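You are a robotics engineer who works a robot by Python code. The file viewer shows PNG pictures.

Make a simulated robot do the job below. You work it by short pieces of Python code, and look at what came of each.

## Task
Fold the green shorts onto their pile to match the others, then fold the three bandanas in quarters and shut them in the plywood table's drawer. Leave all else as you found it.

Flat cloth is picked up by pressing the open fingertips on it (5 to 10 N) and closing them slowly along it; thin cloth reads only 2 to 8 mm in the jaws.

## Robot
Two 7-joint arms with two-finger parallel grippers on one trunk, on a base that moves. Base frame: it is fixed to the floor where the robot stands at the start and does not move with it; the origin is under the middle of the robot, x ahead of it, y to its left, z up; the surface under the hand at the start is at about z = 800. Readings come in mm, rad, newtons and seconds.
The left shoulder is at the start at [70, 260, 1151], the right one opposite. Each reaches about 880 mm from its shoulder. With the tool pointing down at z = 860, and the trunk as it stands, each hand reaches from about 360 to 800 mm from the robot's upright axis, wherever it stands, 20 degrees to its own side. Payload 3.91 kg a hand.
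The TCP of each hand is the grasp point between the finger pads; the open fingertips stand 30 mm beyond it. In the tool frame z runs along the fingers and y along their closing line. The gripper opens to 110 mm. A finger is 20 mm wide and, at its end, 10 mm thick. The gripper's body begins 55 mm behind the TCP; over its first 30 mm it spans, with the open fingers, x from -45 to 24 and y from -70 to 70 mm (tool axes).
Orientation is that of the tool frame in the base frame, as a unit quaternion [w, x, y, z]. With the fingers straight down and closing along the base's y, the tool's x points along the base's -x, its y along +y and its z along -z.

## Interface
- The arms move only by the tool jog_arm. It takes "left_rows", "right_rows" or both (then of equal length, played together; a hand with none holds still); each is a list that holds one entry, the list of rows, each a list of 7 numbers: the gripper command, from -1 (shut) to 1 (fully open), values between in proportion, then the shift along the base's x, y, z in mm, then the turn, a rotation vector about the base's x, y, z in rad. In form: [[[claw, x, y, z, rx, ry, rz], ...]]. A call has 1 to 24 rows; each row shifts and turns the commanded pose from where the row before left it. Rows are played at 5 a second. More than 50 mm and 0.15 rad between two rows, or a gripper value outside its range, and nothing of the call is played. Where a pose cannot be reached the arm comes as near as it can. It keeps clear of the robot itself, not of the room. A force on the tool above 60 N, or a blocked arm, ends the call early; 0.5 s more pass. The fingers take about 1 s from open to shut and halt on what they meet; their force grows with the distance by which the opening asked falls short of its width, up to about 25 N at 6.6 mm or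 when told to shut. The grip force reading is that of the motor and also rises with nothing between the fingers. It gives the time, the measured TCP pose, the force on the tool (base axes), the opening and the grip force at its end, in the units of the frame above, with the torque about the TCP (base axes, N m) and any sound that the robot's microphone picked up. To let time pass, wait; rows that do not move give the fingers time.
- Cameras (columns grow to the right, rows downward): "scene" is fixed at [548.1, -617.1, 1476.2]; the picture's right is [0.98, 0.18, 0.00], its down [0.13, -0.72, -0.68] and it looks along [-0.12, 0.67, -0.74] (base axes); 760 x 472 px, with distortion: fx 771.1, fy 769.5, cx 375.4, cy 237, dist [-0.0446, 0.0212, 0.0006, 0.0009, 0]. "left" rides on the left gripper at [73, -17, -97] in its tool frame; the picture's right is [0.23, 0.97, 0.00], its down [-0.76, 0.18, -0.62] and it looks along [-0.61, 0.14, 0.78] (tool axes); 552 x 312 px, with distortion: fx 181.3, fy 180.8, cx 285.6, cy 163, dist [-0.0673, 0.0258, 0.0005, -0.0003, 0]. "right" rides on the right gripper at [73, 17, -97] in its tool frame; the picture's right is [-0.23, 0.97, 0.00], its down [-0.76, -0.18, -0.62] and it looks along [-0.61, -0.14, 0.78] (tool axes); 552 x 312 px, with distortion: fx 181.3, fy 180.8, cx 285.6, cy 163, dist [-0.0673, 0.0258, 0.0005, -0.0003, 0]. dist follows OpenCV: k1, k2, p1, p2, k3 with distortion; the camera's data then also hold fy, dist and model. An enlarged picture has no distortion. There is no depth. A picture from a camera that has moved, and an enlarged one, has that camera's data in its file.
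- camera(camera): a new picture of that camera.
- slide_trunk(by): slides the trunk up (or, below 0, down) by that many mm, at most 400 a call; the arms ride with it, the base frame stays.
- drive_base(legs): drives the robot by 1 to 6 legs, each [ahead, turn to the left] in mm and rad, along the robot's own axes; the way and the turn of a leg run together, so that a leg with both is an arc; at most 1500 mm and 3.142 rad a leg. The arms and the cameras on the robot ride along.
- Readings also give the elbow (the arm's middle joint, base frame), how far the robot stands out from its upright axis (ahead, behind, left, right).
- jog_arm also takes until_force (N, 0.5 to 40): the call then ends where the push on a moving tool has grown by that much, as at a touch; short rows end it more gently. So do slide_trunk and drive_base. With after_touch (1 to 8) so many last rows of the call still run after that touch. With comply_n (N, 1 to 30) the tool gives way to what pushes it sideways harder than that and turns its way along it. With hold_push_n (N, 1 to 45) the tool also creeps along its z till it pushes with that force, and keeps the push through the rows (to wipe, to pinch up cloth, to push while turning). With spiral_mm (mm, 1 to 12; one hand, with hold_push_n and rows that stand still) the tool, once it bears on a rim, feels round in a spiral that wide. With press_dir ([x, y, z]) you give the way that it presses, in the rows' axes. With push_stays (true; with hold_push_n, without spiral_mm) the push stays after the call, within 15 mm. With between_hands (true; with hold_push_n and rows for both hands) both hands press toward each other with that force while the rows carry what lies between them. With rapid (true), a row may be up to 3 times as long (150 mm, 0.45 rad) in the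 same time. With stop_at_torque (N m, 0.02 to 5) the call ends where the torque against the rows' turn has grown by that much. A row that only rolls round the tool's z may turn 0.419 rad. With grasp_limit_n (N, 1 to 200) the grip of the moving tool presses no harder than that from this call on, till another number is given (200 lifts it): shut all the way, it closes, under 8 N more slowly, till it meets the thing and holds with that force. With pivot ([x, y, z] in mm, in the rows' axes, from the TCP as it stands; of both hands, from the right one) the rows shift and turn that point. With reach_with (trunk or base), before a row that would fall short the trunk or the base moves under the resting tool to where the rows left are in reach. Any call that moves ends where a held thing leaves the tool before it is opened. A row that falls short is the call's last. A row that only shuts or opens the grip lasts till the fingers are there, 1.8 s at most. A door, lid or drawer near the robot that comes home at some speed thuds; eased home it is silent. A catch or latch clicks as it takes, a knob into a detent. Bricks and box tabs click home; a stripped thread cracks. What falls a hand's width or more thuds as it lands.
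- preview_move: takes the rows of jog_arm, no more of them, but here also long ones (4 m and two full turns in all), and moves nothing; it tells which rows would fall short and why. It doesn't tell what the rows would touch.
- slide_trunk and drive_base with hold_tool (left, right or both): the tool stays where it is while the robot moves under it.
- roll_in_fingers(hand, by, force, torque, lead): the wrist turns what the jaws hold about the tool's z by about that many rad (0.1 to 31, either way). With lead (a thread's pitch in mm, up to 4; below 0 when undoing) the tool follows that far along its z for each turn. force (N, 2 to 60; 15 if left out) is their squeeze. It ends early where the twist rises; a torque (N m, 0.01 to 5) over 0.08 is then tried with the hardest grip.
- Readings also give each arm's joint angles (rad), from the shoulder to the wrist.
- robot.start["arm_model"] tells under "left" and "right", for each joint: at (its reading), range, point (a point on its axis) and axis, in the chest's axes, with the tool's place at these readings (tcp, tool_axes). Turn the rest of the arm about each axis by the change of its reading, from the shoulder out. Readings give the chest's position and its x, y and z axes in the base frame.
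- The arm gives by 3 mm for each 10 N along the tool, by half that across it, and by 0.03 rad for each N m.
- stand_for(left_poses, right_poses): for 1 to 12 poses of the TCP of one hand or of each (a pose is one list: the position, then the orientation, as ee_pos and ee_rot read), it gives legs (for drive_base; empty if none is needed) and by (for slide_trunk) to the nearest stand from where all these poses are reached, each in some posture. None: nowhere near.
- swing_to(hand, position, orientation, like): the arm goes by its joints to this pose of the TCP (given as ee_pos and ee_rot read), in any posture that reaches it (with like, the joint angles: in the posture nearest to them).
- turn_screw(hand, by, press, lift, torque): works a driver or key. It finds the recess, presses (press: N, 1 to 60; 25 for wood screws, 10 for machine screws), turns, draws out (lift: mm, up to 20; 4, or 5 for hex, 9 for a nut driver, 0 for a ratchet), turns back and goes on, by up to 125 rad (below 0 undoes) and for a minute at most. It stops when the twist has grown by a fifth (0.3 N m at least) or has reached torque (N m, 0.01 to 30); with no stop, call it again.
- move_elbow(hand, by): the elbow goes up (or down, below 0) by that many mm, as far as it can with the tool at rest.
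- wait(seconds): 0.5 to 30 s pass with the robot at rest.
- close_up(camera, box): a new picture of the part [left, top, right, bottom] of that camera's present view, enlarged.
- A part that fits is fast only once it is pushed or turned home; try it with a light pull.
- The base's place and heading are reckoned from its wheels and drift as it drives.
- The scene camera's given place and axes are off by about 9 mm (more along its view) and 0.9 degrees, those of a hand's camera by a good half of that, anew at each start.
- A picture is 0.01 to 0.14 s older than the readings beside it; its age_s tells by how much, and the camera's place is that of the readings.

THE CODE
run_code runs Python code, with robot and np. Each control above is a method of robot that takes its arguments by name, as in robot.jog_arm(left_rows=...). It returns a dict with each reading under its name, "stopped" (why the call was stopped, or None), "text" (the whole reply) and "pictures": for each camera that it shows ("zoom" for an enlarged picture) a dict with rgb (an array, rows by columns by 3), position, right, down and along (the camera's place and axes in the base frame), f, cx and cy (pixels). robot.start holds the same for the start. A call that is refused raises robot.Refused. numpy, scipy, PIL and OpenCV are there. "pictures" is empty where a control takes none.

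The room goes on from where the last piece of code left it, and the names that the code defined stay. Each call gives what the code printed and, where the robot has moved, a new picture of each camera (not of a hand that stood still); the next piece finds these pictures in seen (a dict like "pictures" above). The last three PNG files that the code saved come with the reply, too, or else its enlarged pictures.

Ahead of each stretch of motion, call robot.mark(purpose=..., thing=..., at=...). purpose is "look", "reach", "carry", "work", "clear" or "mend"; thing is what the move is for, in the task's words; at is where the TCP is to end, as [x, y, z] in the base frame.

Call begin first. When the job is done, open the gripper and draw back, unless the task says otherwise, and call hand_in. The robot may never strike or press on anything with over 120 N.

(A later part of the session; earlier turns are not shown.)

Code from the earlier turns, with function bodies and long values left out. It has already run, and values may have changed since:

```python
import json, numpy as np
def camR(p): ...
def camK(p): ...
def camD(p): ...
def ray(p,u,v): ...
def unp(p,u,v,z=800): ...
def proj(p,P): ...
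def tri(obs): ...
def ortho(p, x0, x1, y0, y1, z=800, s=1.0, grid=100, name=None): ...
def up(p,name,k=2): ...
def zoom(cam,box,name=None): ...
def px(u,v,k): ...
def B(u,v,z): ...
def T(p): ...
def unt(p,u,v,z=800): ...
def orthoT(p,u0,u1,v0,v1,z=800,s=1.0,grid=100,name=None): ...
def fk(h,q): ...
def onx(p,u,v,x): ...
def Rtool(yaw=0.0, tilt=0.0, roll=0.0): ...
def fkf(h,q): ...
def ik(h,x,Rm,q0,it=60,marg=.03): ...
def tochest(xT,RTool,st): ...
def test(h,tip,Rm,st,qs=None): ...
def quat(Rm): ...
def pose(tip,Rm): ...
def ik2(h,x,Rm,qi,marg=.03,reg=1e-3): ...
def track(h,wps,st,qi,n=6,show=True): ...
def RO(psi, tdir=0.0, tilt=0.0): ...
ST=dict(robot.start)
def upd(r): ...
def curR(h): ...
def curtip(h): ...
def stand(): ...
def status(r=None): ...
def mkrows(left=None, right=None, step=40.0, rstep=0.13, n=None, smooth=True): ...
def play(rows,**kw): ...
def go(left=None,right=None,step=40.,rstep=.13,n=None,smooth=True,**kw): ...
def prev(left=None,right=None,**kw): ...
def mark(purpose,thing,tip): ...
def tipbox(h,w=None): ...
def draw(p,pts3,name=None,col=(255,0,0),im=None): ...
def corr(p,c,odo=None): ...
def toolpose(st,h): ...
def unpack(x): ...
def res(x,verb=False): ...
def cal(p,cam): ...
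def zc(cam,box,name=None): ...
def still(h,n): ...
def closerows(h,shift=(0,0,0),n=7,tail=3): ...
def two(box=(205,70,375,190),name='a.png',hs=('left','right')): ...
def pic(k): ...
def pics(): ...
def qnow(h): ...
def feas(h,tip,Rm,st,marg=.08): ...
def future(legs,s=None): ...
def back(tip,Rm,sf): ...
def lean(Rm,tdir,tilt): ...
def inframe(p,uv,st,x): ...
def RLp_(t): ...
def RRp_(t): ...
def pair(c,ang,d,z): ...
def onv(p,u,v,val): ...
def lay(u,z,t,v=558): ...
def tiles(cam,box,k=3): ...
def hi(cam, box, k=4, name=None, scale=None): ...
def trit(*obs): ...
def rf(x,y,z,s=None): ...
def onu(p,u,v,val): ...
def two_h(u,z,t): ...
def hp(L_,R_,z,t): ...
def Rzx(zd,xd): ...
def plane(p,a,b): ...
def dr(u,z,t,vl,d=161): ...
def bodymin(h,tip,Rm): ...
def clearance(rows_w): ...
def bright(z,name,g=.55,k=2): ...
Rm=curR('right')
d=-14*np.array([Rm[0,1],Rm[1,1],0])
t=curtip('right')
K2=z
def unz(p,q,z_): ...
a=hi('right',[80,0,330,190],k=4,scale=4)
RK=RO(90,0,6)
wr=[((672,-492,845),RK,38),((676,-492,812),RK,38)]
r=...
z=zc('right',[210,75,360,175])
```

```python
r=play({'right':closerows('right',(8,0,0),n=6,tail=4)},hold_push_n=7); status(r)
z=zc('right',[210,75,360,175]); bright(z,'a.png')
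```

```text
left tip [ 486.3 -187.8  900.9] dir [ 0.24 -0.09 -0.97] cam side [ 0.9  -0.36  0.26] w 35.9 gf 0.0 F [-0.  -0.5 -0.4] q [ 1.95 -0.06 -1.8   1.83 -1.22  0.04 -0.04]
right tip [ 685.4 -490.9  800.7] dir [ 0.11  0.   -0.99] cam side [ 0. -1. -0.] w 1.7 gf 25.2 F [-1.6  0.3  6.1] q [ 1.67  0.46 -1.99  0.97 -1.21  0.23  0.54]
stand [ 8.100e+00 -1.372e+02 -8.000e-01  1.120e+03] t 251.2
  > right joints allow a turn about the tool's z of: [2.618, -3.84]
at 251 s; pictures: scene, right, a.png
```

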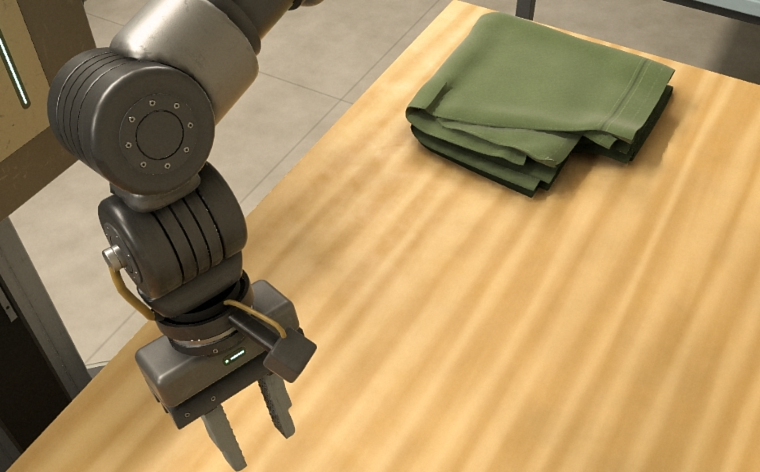

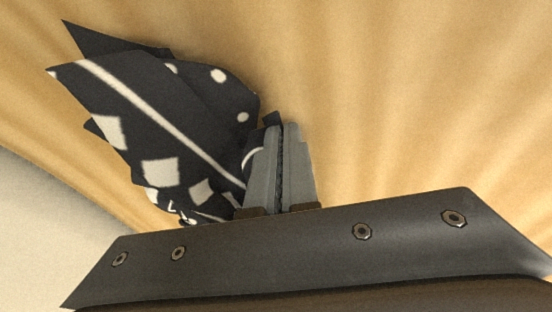

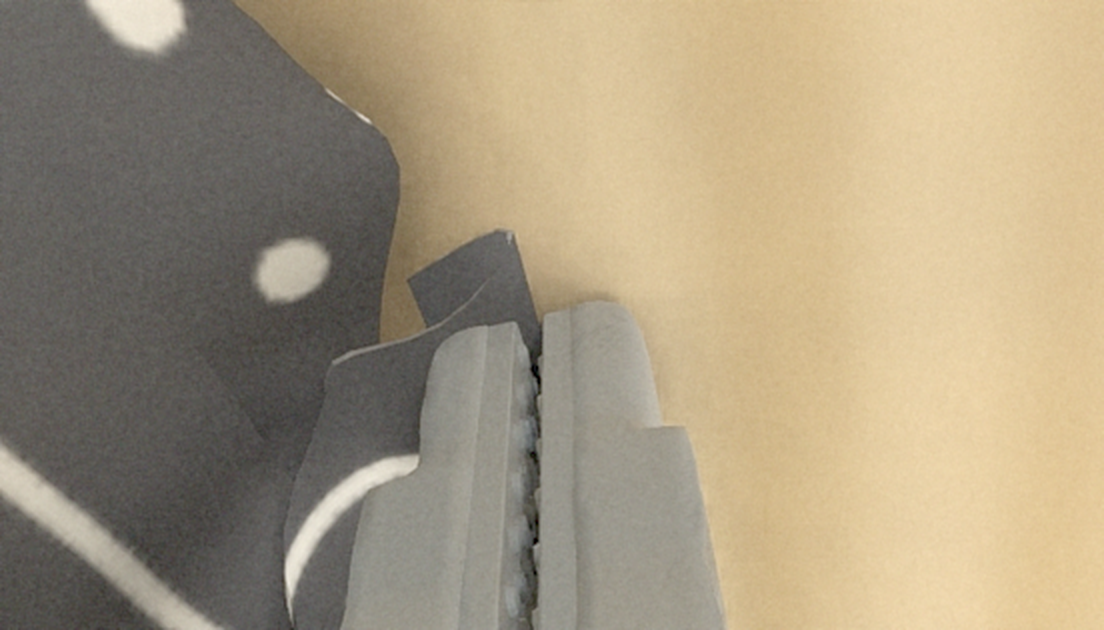

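```python
mark('carry','black bandana',(530,-70,1380))
RLs=Rzx((.15,-1,-.45),(0,0,1))
wl=[((480,0,900),Rzx((.2,-.3,-1),(.6,-.8,0)),44)]
wr=[((670,-470,920),RO(90,0,8))]
r=prev(wl,wr)
if 'every row' in r['text']:
    r=go(wl,wr,step=36); status(r)
z=zc('right',[160,20,400,180]); bright(z,'a.png',g=.7)
```

```text
5 rows: every row is in reach
STOPPED: stopped in row 6 (right hand): the held thing left the tool; the commanded pose is now the measured one
left tip [482.2 -33.2 899.6] dir [ 0.2  -0.26 -0.95] cam side [ 0.64 -0.7   0.32] w 43.0 gf 0.2 F [ 0.  -0.4 -0.8] q [ 1.92  0.5  -1.83  2.21 -1.09 -0.04 -0.68]
right tip [ 672. -475.  896.] dir [ 0.13 -0.   -0.99] cam side [-0.01 -1.    0.  ] w 0.0 gf 19.9 F [0.1 0.3 0. ] q [ 1.89  0.48 -2.06  1.17 -1.27  0.31  0.69]
stand [ 8.1000e+00 -1.3720e+02 -8.0000e-01  1.1201e+03] t 252.9
  > left joints allow a turn about the tool's z of: [2.269, -3.665]
  > right joints allow a turn about the tool's z of: [2.443, -3.84]
  > stopped in row 6 (right hand): the held thing left the tool; the commanded pose is now the measured one
at 253 s; pictures: scene, right, left, a.png
```

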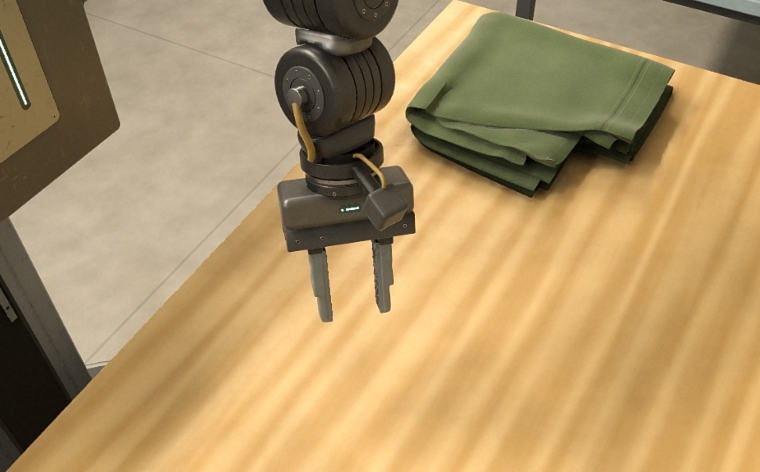

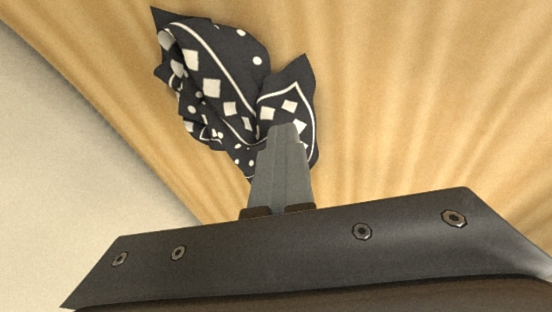

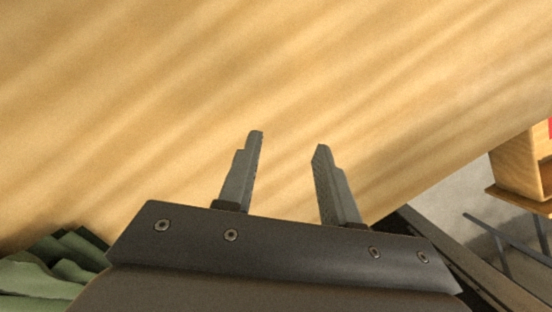

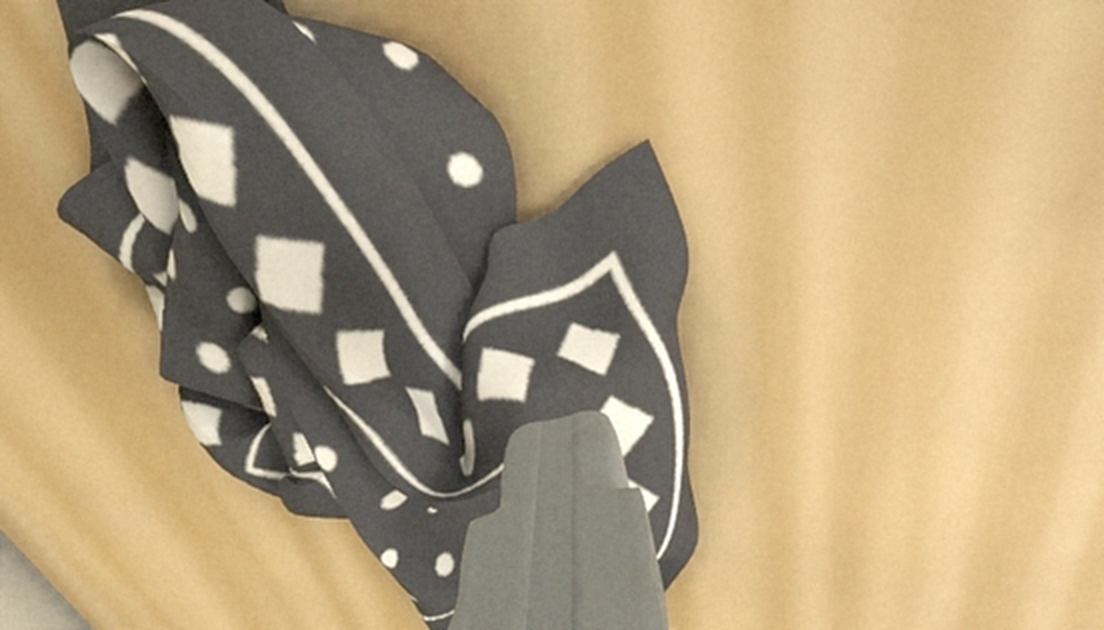

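```python
K3=z
for n,q in (('tip',(648,140)),('line',(612,260)),('d1',(588,348)),('d2',(505,375)),('d2b',(625,425))):
    print(n,[unz(K3,q,z_) for z_ in (802,815,830)])
RK=RO(165,-15,8)
wr=[((668,-505,850),RK,56)]
r=prev(None,wr)
mark('mend','black bandana',(668,-505,802))
if 'every row' in r['text']:
    r=go(None,wr,step=25,rstep=.14); status(r)
K4=zc('right',[170,30,370,170]); bright(K4,'a.png',g=.7)
```

```text
tip [array([ 655., -512.,  802.]), array([ 654., -514.,  815.]), array([ 653., -516.,  830.])]
line [array([ 670., -485.,  802.]), array([ 668., -488.,  815.]), array([ 666., -492.,  830.])]
d1 [array([ 683., -460.,  802.]), array([ 680., -465.,  815.]), array([ 677., -471.,  830.])]
d2 [array([ 712., -457.,  802.]), array([ 707., -462.,  815.]), array([ 702., -468.,  830.])]
d2b [array([ 677., -432.,  802.]), array([ 674., -439.,  815.]), array([ 672., -446.,  830.])]
11 rows: every row is in reach
left tip [481.9 -32.5 899.6] dir [ 0.2  -0.26 -0.95] cam side [ 0.64 -0.7   0.32] w 43.0 gf 0.0 F [-0.  -0.5 -0.6] q [ 1.92  0.5  -1.83  2.21 -1.09 -0.04 -0.68]
right tip [ 667.9 -504.1  850.5] dir [ 0.13 -0.03 -0.99] cam side [ 0.96 -0.25  0.14] w 56.5 gf 0.0 F [-0.1  0.2  0.2] q [ 1.87  0.52 -2.19  1.21 -1.13  0.29 -0.61]
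stand [ 8.1000e+00 -1.3720e+02 -8.0000e-01  1.1199e+03] t 255.3
  > right joints allow a turn about the tool's z of: [3.665, -2.618]
at 255 s; pictures: scene, right, a.png
```

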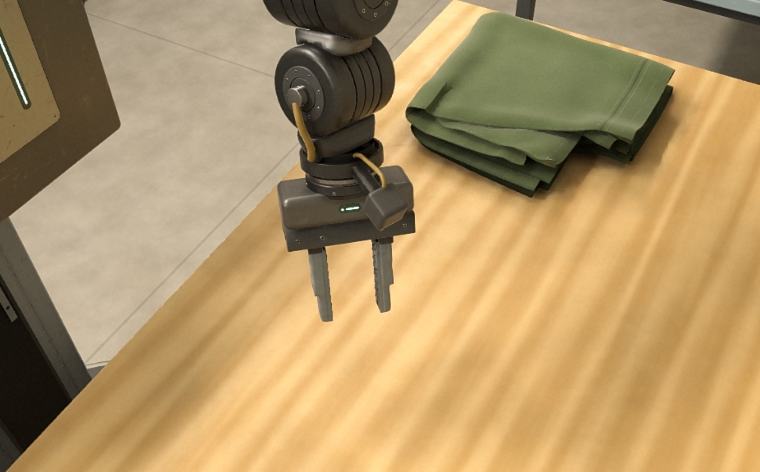

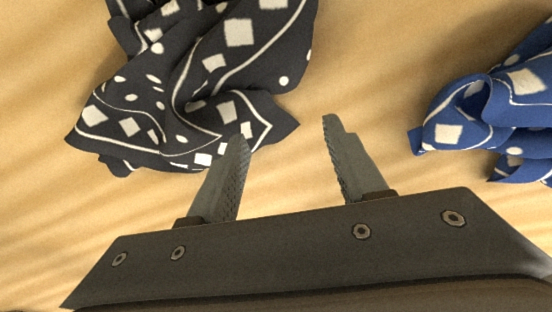

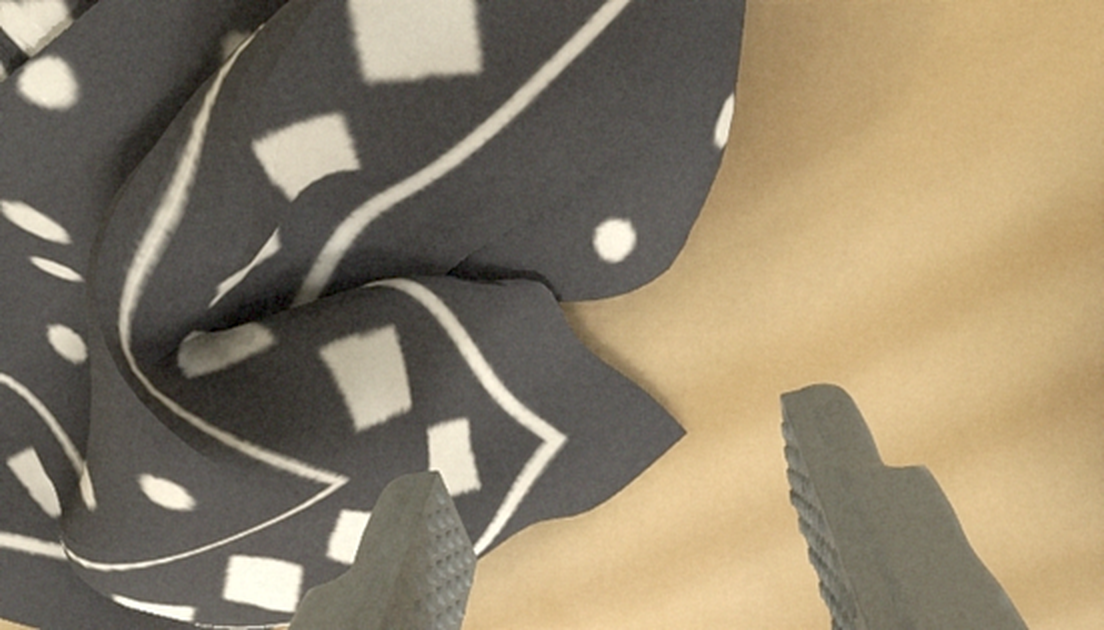

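```python
import inspect
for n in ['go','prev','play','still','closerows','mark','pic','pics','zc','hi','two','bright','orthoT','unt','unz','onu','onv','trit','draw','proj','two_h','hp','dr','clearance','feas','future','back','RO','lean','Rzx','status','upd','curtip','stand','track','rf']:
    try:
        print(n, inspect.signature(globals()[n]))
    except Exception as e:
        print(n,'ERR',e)
print(curtip('right'),curtip('left'),stand())
P=pics()
print(type(P), P.keys() if hasattr(P,'keys') else None)
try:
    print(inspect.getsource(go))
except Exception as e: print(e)
```

```text
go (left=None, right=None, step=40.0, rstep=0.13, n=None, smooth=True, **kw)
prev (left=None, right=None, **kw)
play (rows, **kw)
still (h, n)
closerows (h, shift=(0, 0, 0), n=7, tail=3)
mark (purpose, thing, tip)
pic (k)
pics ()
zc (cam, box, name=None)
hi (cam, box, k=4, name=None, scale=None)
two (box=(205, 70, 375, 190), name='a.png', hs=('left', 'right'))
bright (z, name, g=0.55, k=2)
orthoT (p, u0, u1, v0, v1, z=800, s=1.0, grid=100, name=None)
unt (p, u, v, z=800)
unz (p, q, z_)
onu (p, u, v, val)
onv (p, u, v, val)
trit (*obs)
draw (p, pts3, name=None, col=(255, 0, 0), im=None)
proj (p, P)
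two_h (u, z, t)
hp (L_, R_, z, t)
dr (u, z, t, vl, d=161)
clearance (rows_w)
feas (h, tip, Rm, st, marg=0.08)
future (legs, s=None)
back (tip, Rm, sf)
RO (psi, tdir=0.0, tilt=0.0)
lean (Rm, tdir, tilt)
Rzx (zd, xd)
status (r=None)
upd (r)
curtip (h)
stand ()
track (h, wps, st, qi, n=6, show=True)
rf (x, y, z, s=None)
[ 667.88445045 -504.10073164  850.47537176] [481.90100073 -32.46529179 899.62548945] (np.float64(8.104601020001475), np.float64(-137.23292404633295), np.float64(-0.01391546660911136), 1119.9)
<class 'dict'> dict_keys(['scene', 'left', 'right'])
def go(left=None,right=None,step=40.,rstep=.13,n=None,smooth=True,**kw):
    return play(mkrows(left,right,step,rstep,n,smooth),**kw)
at 255 s; pictures: none, as the robot has not moved
```

```python
from PIL import Image
Image.fromarray(P['scene']['rgb']).resize((1520,944),Image.LANCZOS).save('s.png')
Image.fromarray(P['right']['rgb']).resize((1104,624),Image.LANCZOS).save('r.png')
```

```text
at 255 s; pictures: s.png, r.png
```

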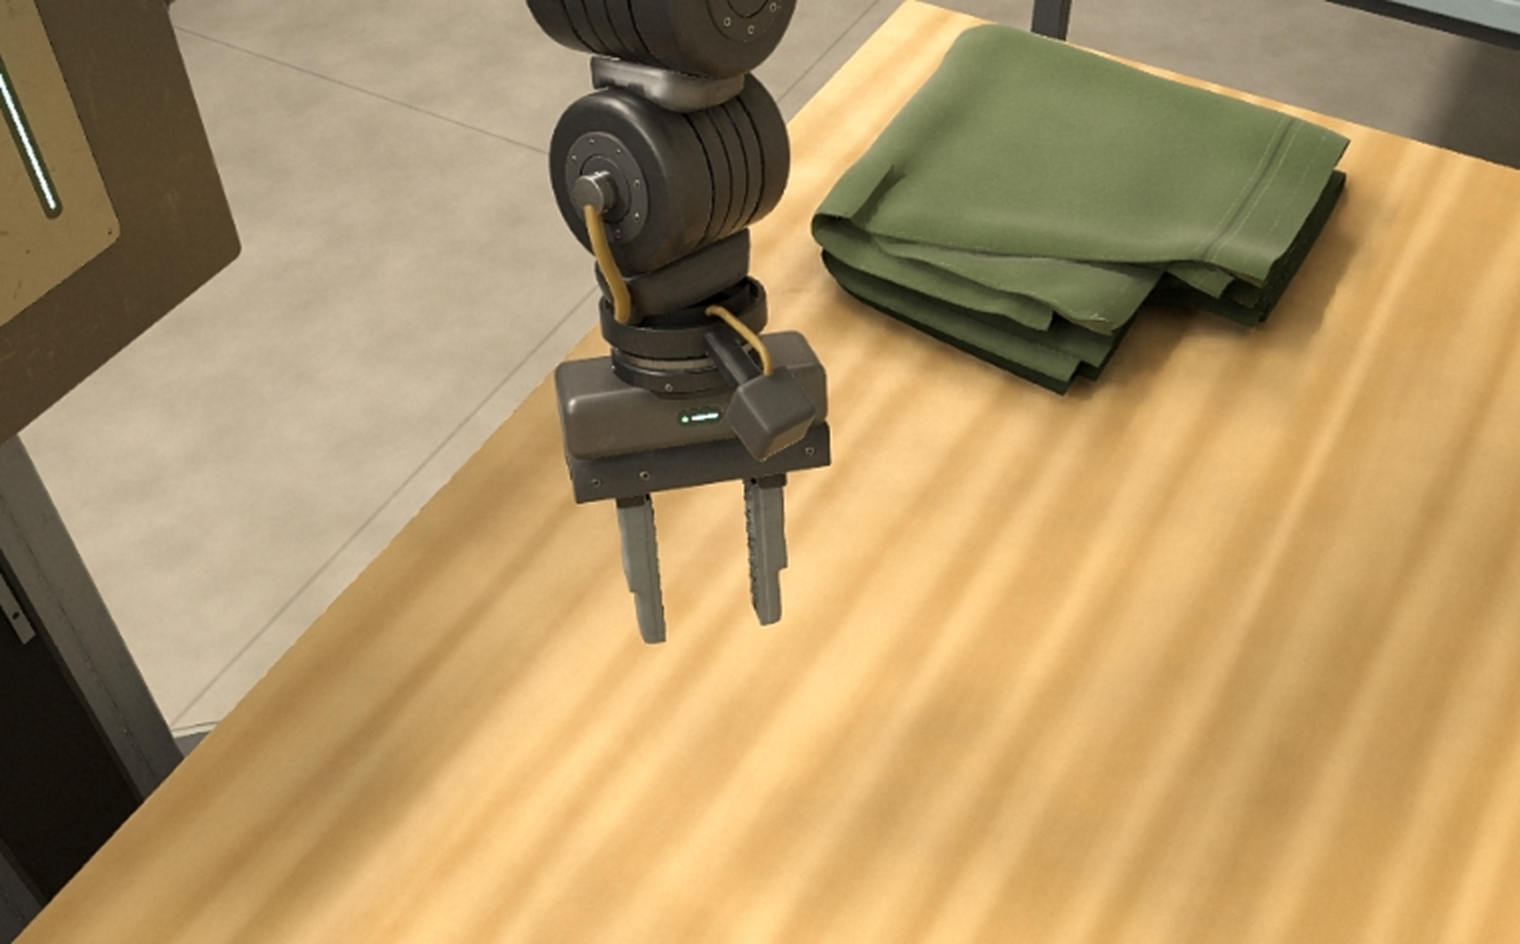

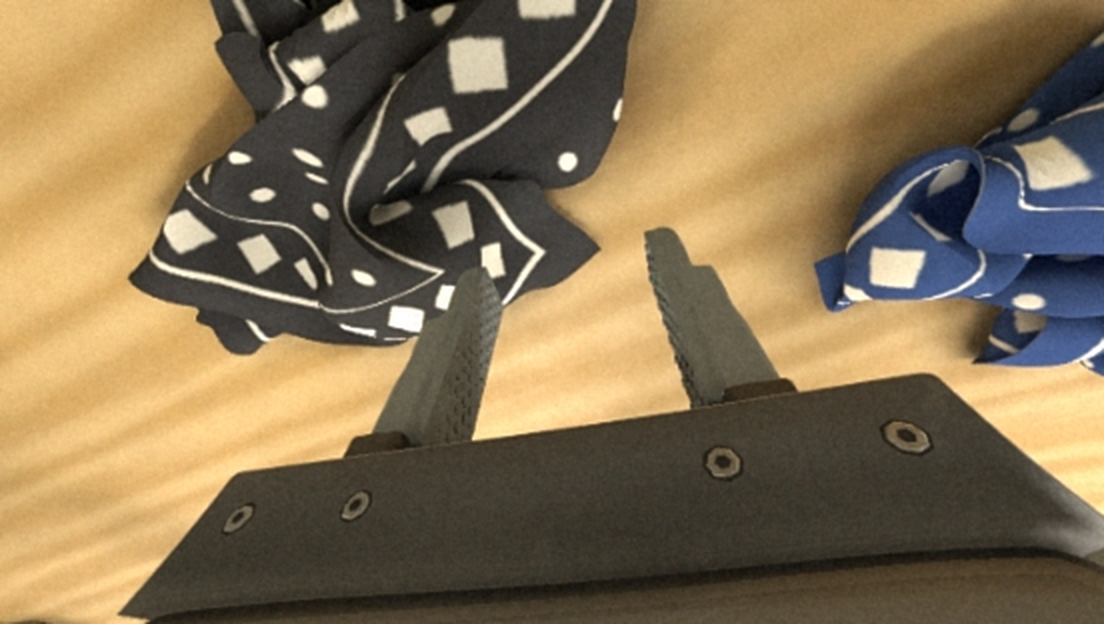

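```python
K5=hi('right',(40,0,330,200),k=4,name='a.png')
print(K5['rgb'].shape)
print(trit((K3,648/2,140/2),(K4,686/2,432/2)),trit((K3,612/2,260/2),(K4,563/2,438/2)),trit((K3,588/2,348/2),(K4,453/2,457/2)))
print(T(K3['position']),T(K4['position']))
o=orthoT(P['right'],560,900,-900,-280,z=805,s=2,grid=50,name='b.png')
```

```text
(835, 1198, 3)
(array([ 654.9, -511.7,  799.8]), array([0.2, 0.2])) (array([ 669. , -487.4,  808.7]), array([0.9, 0.9])) (array([ 679. , -468.1,  820.1]), array([0.6, 0.6]))
[ 640.89609597 -539.85165457 1008.37998921] [ 711.78107943 -532.20587773  973.54237274]
at 255 s; pictures: a.png, b.png
```

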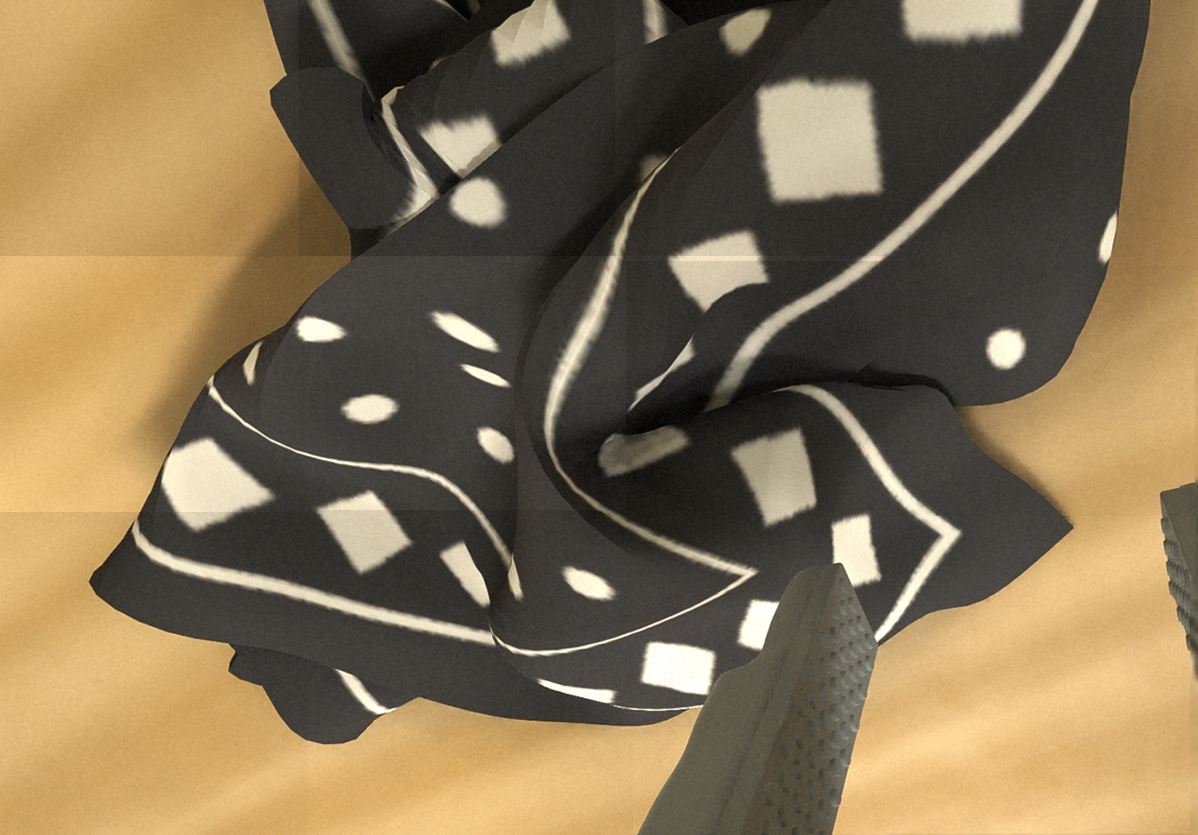

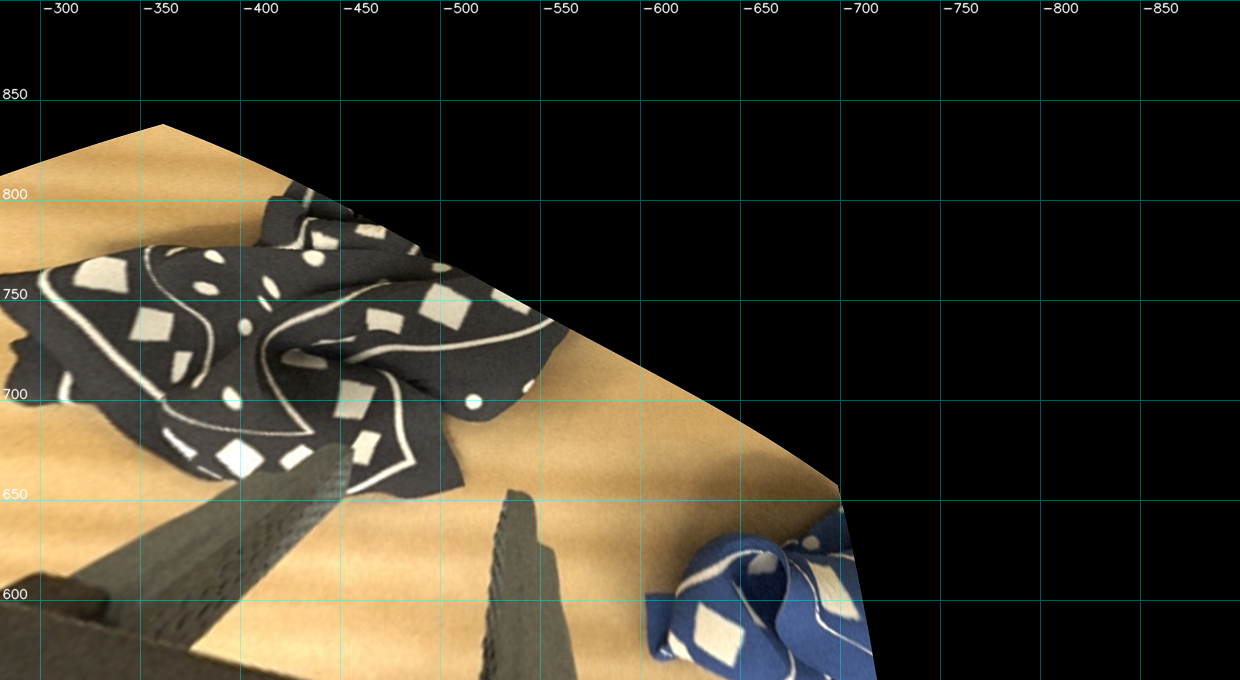

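```python
RK=RO(153,-27,6)
tp=(671,-484,803)
prev(right=[((671,-485,822),RK,44),(tp,RK,44)])
mark('mend','black bandana corner',tp)
r=go(right=[((671,-485,822),RK,44),(tp,RK,44)],step=15)
status(r)
r=play({'right':still('right',5)},hold_push_n=7,push_stays=True)
status(r)
K6=hi('right',(190,60,380,190),k=5,name='a.png')
```

```text
3 rows: every row is in reach
left tip [481.7 -32.4 899.6] dir [ 0.2  -0.26 -0.95] cam side [ 0.64 -0.7   0.32] w 43.0 gf 0.1 F [-0.3 -0.4 -0.5] q [ 1.92  0.5  -1.83  2.21 -1.09 -0.04 -0.68]
right tip [ 671.3 -484.1  803.1] dir [ 0.1  -0.05 -0.99] cam side [ 0.88 -0.46  0.11] w 43.7 gf 0.1 F [-0.4  0.5  0.2] q [ 1.75  0.44 -2.15  1.12 -1.14  0.26 -0.4 ]
stand [ 8.1000e+00 -1.3720e+02 -8.0000e-01  1.1199e+03] t 256.5
  > right joints allow a turn about the tool's z of: [3.491, -2.793]
left tip [481.3 -32.1 899.5] dir [ 0.2  -0.26 -0.95] cam side [ 0.64 -0.7   0.33] w 43.0 gf 0.1 F [-0.2 -0.4 -0.5] q [ 1.92  0.5  -1.83  2.21 -1.09 -0.04 -0.68]
right tip [ 671.3 -484.1  801.6] dir [ 0.1  -0.05 -0.99] cam side [ 0.88 -0.46  0.11] w 43.7 gf 0.0 F [-0.6 -0.4  6.7] q [ 1.74  0.44 -2.15  1.11 -1.13  0.26 -0.4 ]
stand [ 8.1000e+00 -1.3720e+02 -8.0000e-01  1.1199e+03] t 257.8
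  > right joints allow a turn about the tool's z of: [3.491, -2.793]
at 258 s; pictures: scene, right, a.png
```

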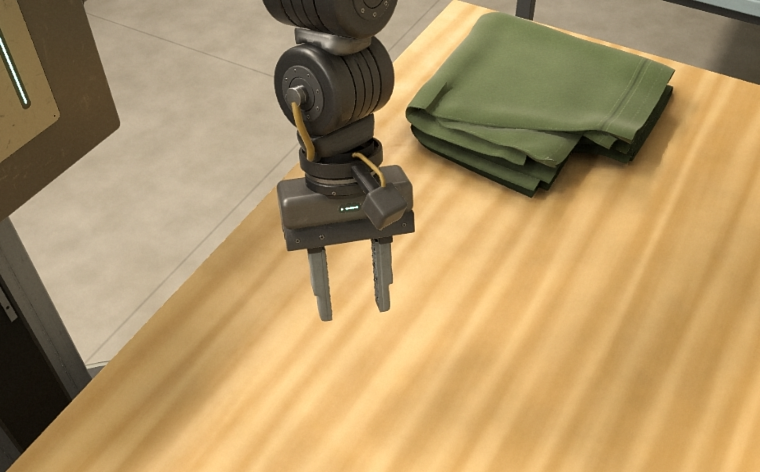

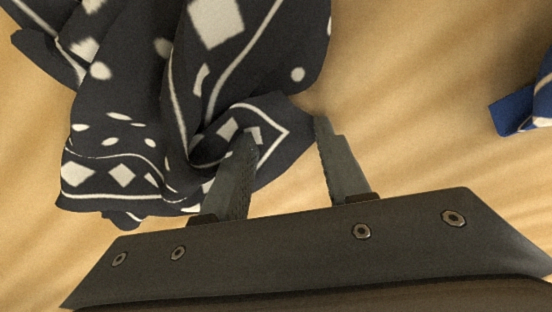

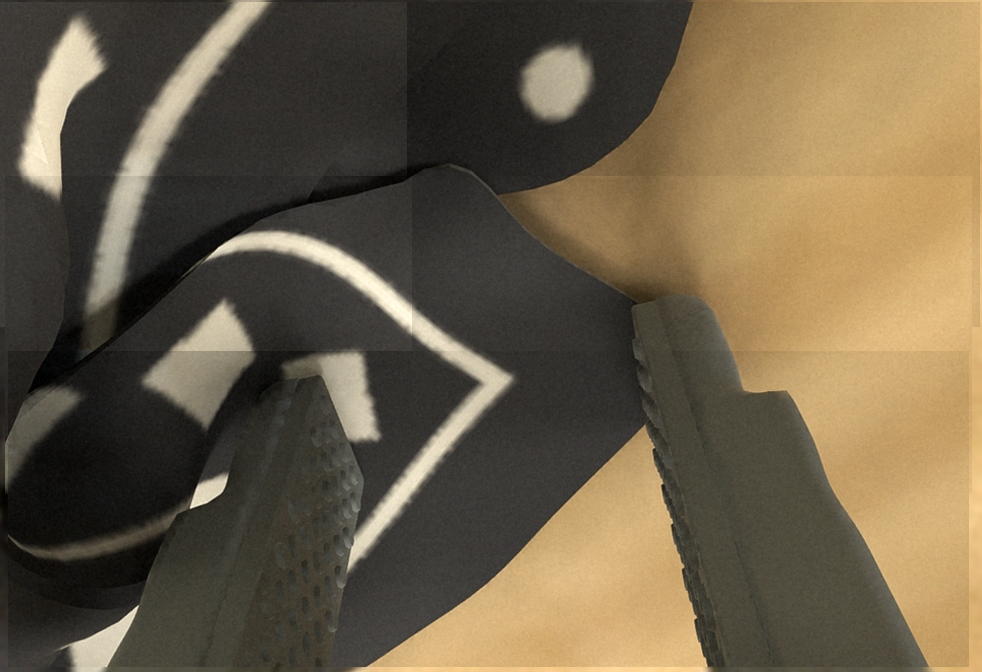

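```python
r=play({'right':closerows('right',(0,0,0),n=9,tail=3)},hold_push_n=7,push_stays=True)
status(r)
K7=hi('right',(210,70,360,180),k=6,name='a.png')
```

```text
left tip [481.2 -32.  899.8] dir [ 0.2  -0.26 -0.95] cam side [ 0.64 -0.7   0.33] w 43.0 gf 0.1 F [-0.1 -0.3 -0.6] q [ 1.92  0.5  -1.83  2.21 -1.09 -0.04 -0.68]
right tip [ 671.5 -483.6  801.7] dir [ 0.1  -0.05 -0.99] cam side [ 0.88 -0.46  0.11] w 1.7 gf 24.7 F [-0.7 -0.1  6. ] q [ 1.74  0.45 -2.14  1.11 -1.13  0.26 -0.4 ]
stand [ 8.1000e+00 -1.3720e+02 -8.0000e-01  1.1199e+03] t 262.0
  > right joints allow a turn about the tool's z of: [3.491, -2.793]
at 262 s; pictures: scene, right, a.png
```

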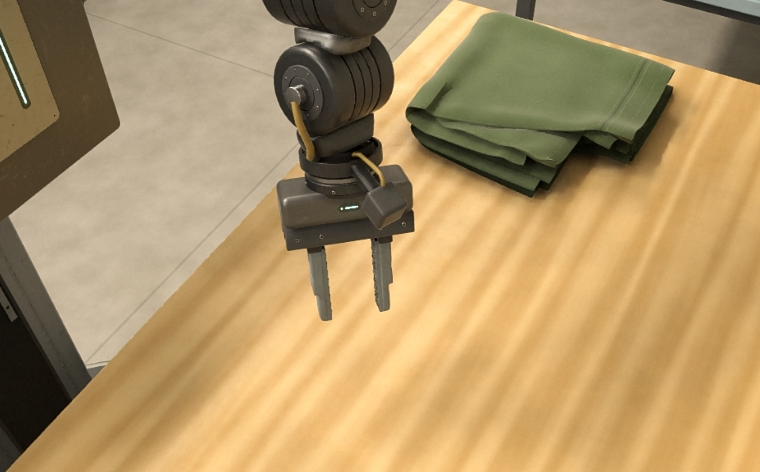

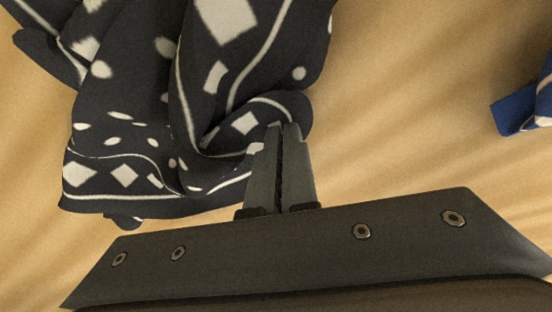

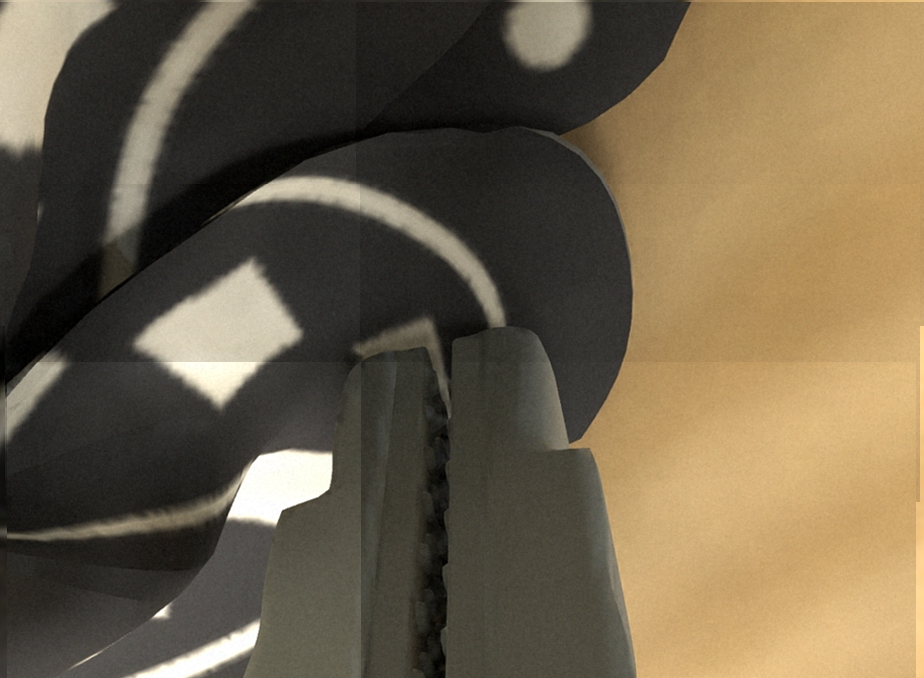

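```python
mark('carry','black bandana',(675,-470,920))
r=go(right=[((673,-480,825),RK,0),((680,-465,920),RO(145,-20,8),0)],step=14)
status(r)
K8=hi('right',(170,40,400,190),k=4,name='a.png')
```

```text
left tip [481.8 -32.  899.4] dir [ 0.2  -0.26 -0.95] cam side [ 0.64 -0.7   0.32] w 43.0 gf 0.1 F [ 0.  -0.1 -0.6] q [ 1.92  0.5  -1.83  2.21 -1.09 -0.04 -0.68]
right tip [ 680.  -465.3  916.4] dir [ 0.12 -0.05 -0.99] cam side [ 0.81 -0.57  0.13] w 1.7 gf 24.4 F [-0.1  0.5  0.2] q [ 1.92  0.41 -2.08  1.09 -1.32  0.34 -0.3 ]
stand [ 8.1000e+00 -1.3720e+02 -8.0000e-01  1.1199e+03] t 264.3
  > right joints allow a turn about the tool's z of: [3.316, -2.967]
at 265 s; pictures: scene, right, a.png
```

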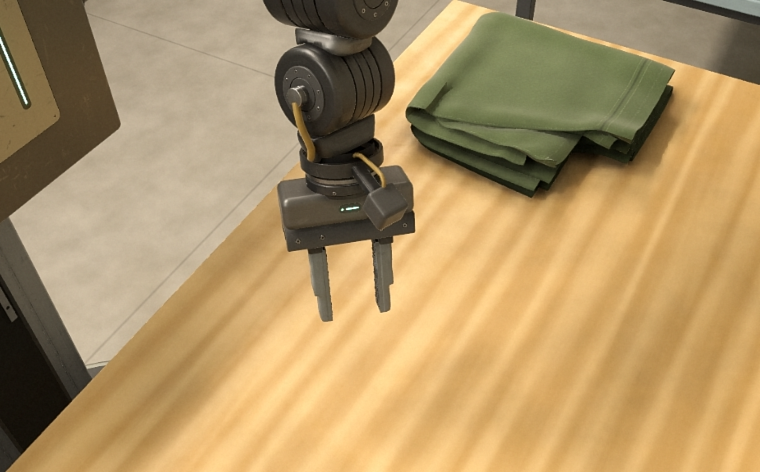

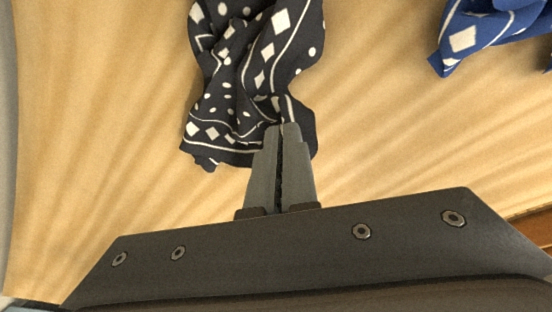

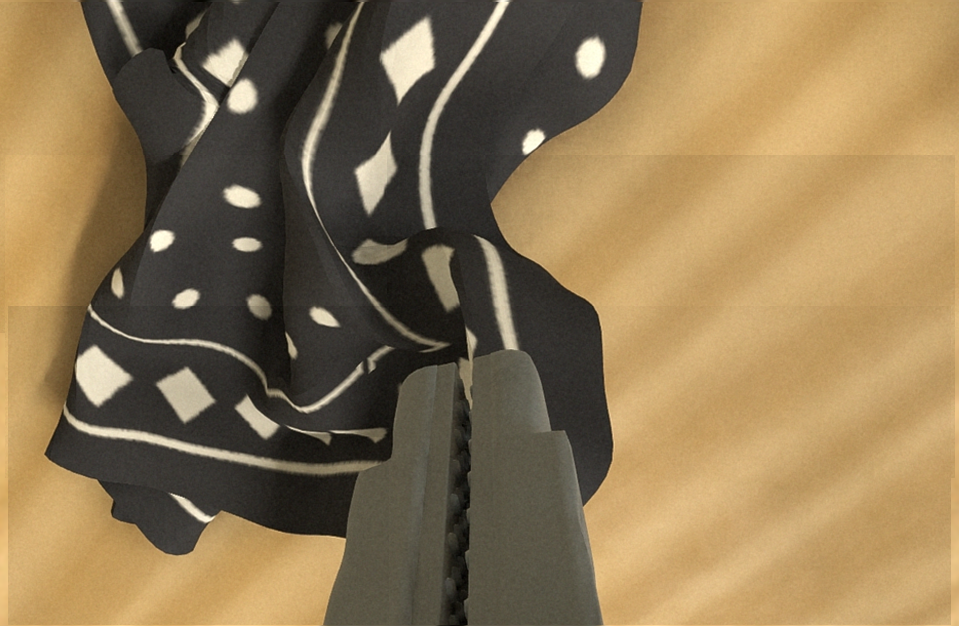

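```python
RH=Rzx((0,-1,0),(0,0,1))
RHl=Rzx((.35,-.9,-.25),(0,0,1))
print(RHl.round(2))
Wr=[((620,-350,1040),RO(120,0,12),0),((510,-160,1100),RO(90,0,15),0)]
Wl=[((480,40,980),Rzx((.3,-.6,-.75),(.3,-.6,.7)),43),((470,80,1040),RHl,50)]
prev(left=Wl,right=Wr)
st=stand()
q,w=track('left',[(a,b) for a,b,c in Wl],st,qnow('left'))
q2,w=track('left',[((470,80,1040-280),RHl),((490,-110,1000-280),RHl)],st,q)
q,w=track('right',[(a,b) for a,b,c in Wr],st,qnow('right'))
```

```text
[[ 0.09 -0.93  0.35]
 [-0.23 -0.36 -0.9 ]
 [ 0.97 -0.   -0.25]]
11 rows: every row is in reach
left [480  40 980] err 0 worst 0 [ 1.93  1.04 -1.72  2.32 -0.85  0.07 -1.28] elbow [275. 571.  73.]
left [ 470   80 1040] err 0 worst 0 [ 1.69  1.43 -1.73  2.28 -0.23  0.32 -1.67] elbow [153. 631.   5.]
left [470  80 760] err 0 worst 0 [ 1.07  1.14 -2.01  1.86  0.32  0.41 -2.19] elbow [ 225.  592. -100.]
left [ 490 -110  720] err 0 worst 0 [ 0.97  0.69 -1.94  1.79  0.36  0.03 -2.2 ] elbow [ 319.  480. -185.]
right [ 620 -350 1040] err 0 worst 0 [ 2.14  0.37 -1.88  1.45 -1.44  0.36  0.51] elbow [ 381. -370.  188.]
right [ 510 -160 1100] err 0 worst 0 [ 2.31  0.05 -1.7   1.63 -1.44  0.47  1.57] elbow [ 353. -248.  253.]
at 265 s; pictures: scene
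```

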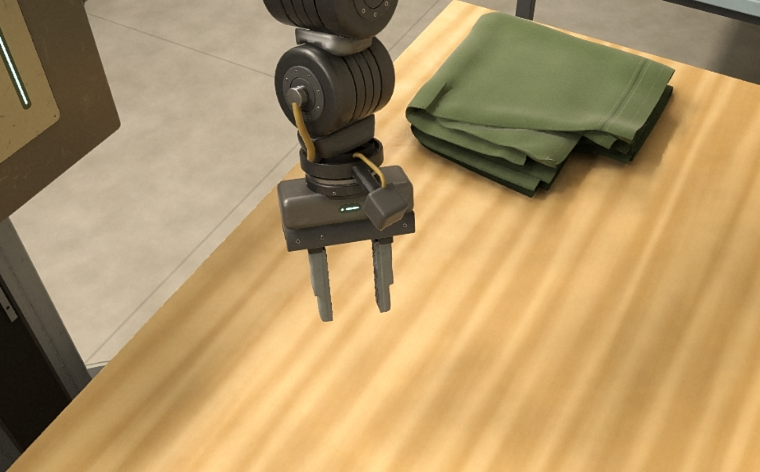

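```python
mark('carry','black bandana',(510,-160,1380))
r=go(left=Wl,right=Wr,step=32)
status(r)
if ST['right_width']>1.2 and not r['stopped']:
    r=upd(robot.slide_trunk(by=280,hold_tool='left')); status(r)
P=pics()
Image.fromarray(P['scene']['rgb']).resize((1520,944),Image.LANCZOS).save('s.png')
Image.fromarray(P['left']['rgb']).resize((1104,624),Image.LANCZOS).save('l.png')
```

```text
STOPPED: stopped in row 3 (right hand): the held thing left the tool; the commanded pose is now the measured one
left tip [481.7   7.2 942.3] dir [ 0.27 -0.42 -0.87] cam side [ 0.5  -0.71  0.5 ] w 43.0 gf 0.0 F [-0.1 -0.5 -1.1] q [ 1.96  0.78 -1.77  2.31 -0.99 -0.03 -0.95]
right tip [ 653.9 -414.2  985.3] dir [ 0.17 -0.02 -0.99] cam side [ 0.68 -0.72  0.13] w 0.0 gf 20.0 F [0.1 0.1 0.2] q [ 2.12  0.39 -2.14  1.34 -1.26  0.42  0.14]
stand [ 8.1000e+00 -1.3720e+02 -8.0000e-01  1.1191e+03] t 265.9
  > left joints allow a turn about the tool's z of: [1.92, -3.84]
  > right joints allow a turn about the tool's z of: [2.967, -3.316]
  > stopped in row 3 (right hand): the held thing left the tool; the commanded pose is now the measured one
at 266 s; pictures: scene, right, left, s.png, l.png
```

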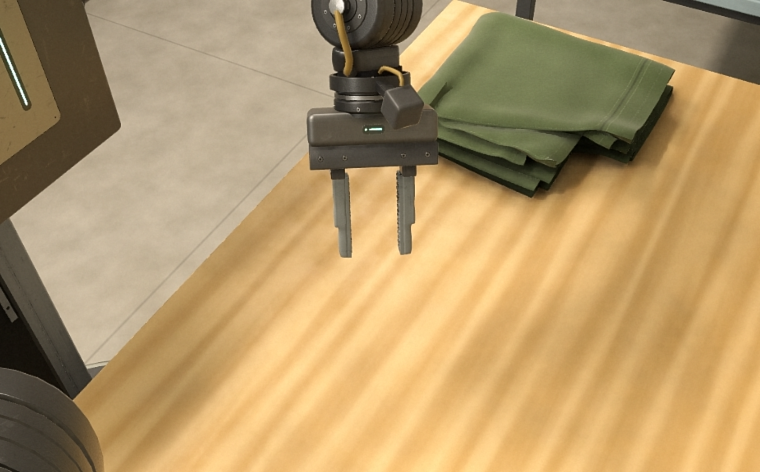

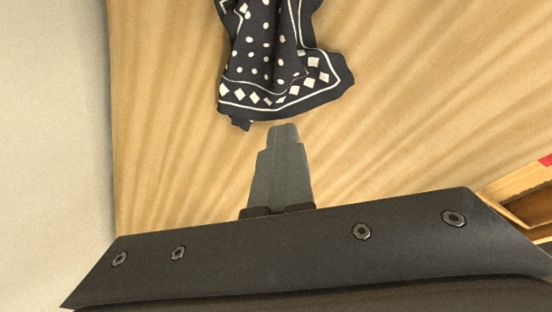

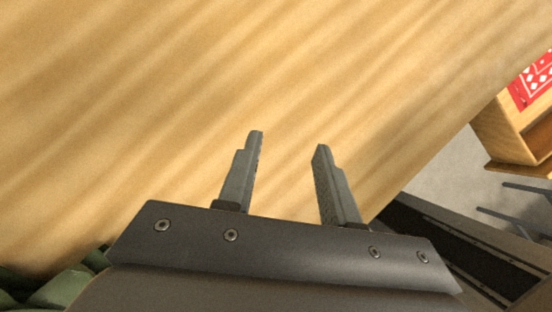

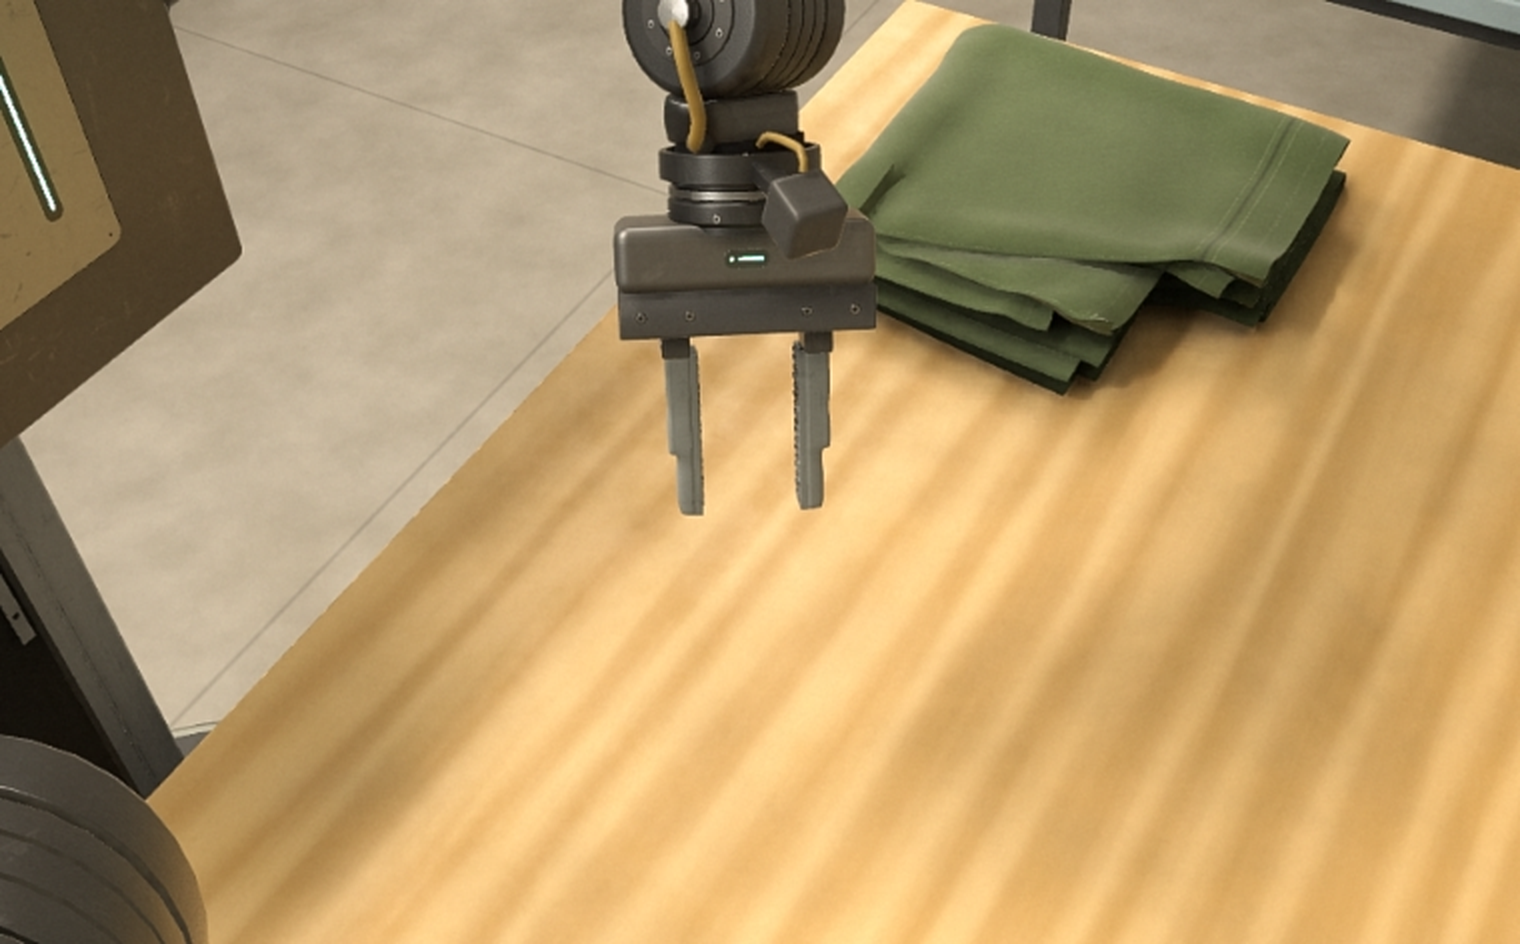

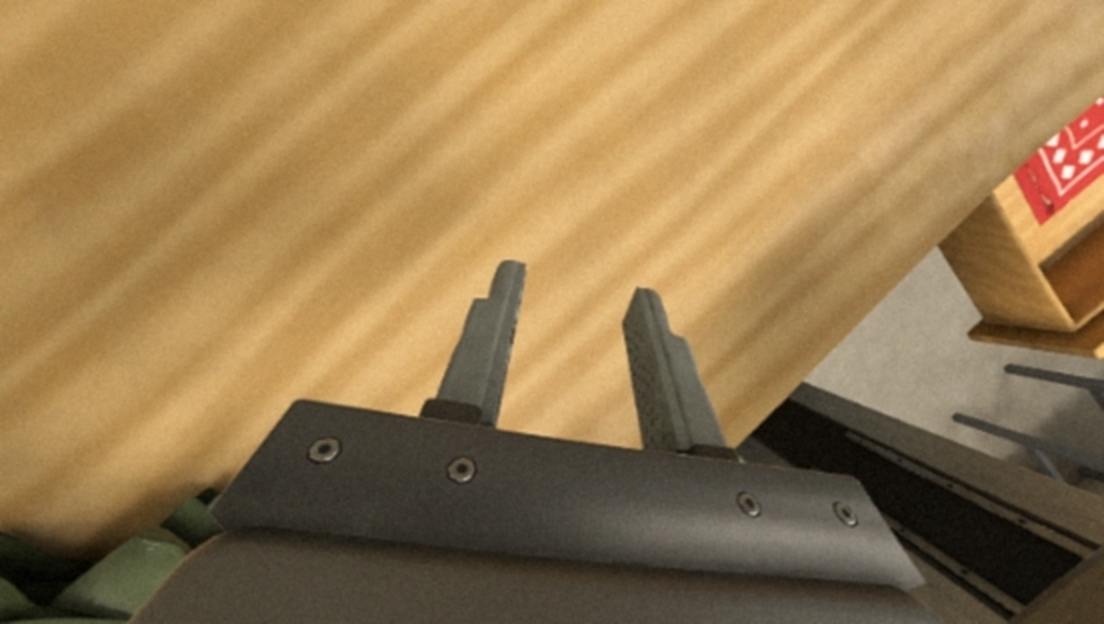

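```python
K9=hi('right',(195,0,375,145),k=6,name='a.png')
o=orthoT(K9,580,900,-620,-260,z=806,s=2.6,grid=50,name='b.png')
print(T(K9['position']))
```

```text
[ 667.88130923 -470.36212278 1105.63703187]
at 266 s; pictures: a.png, b.png
```

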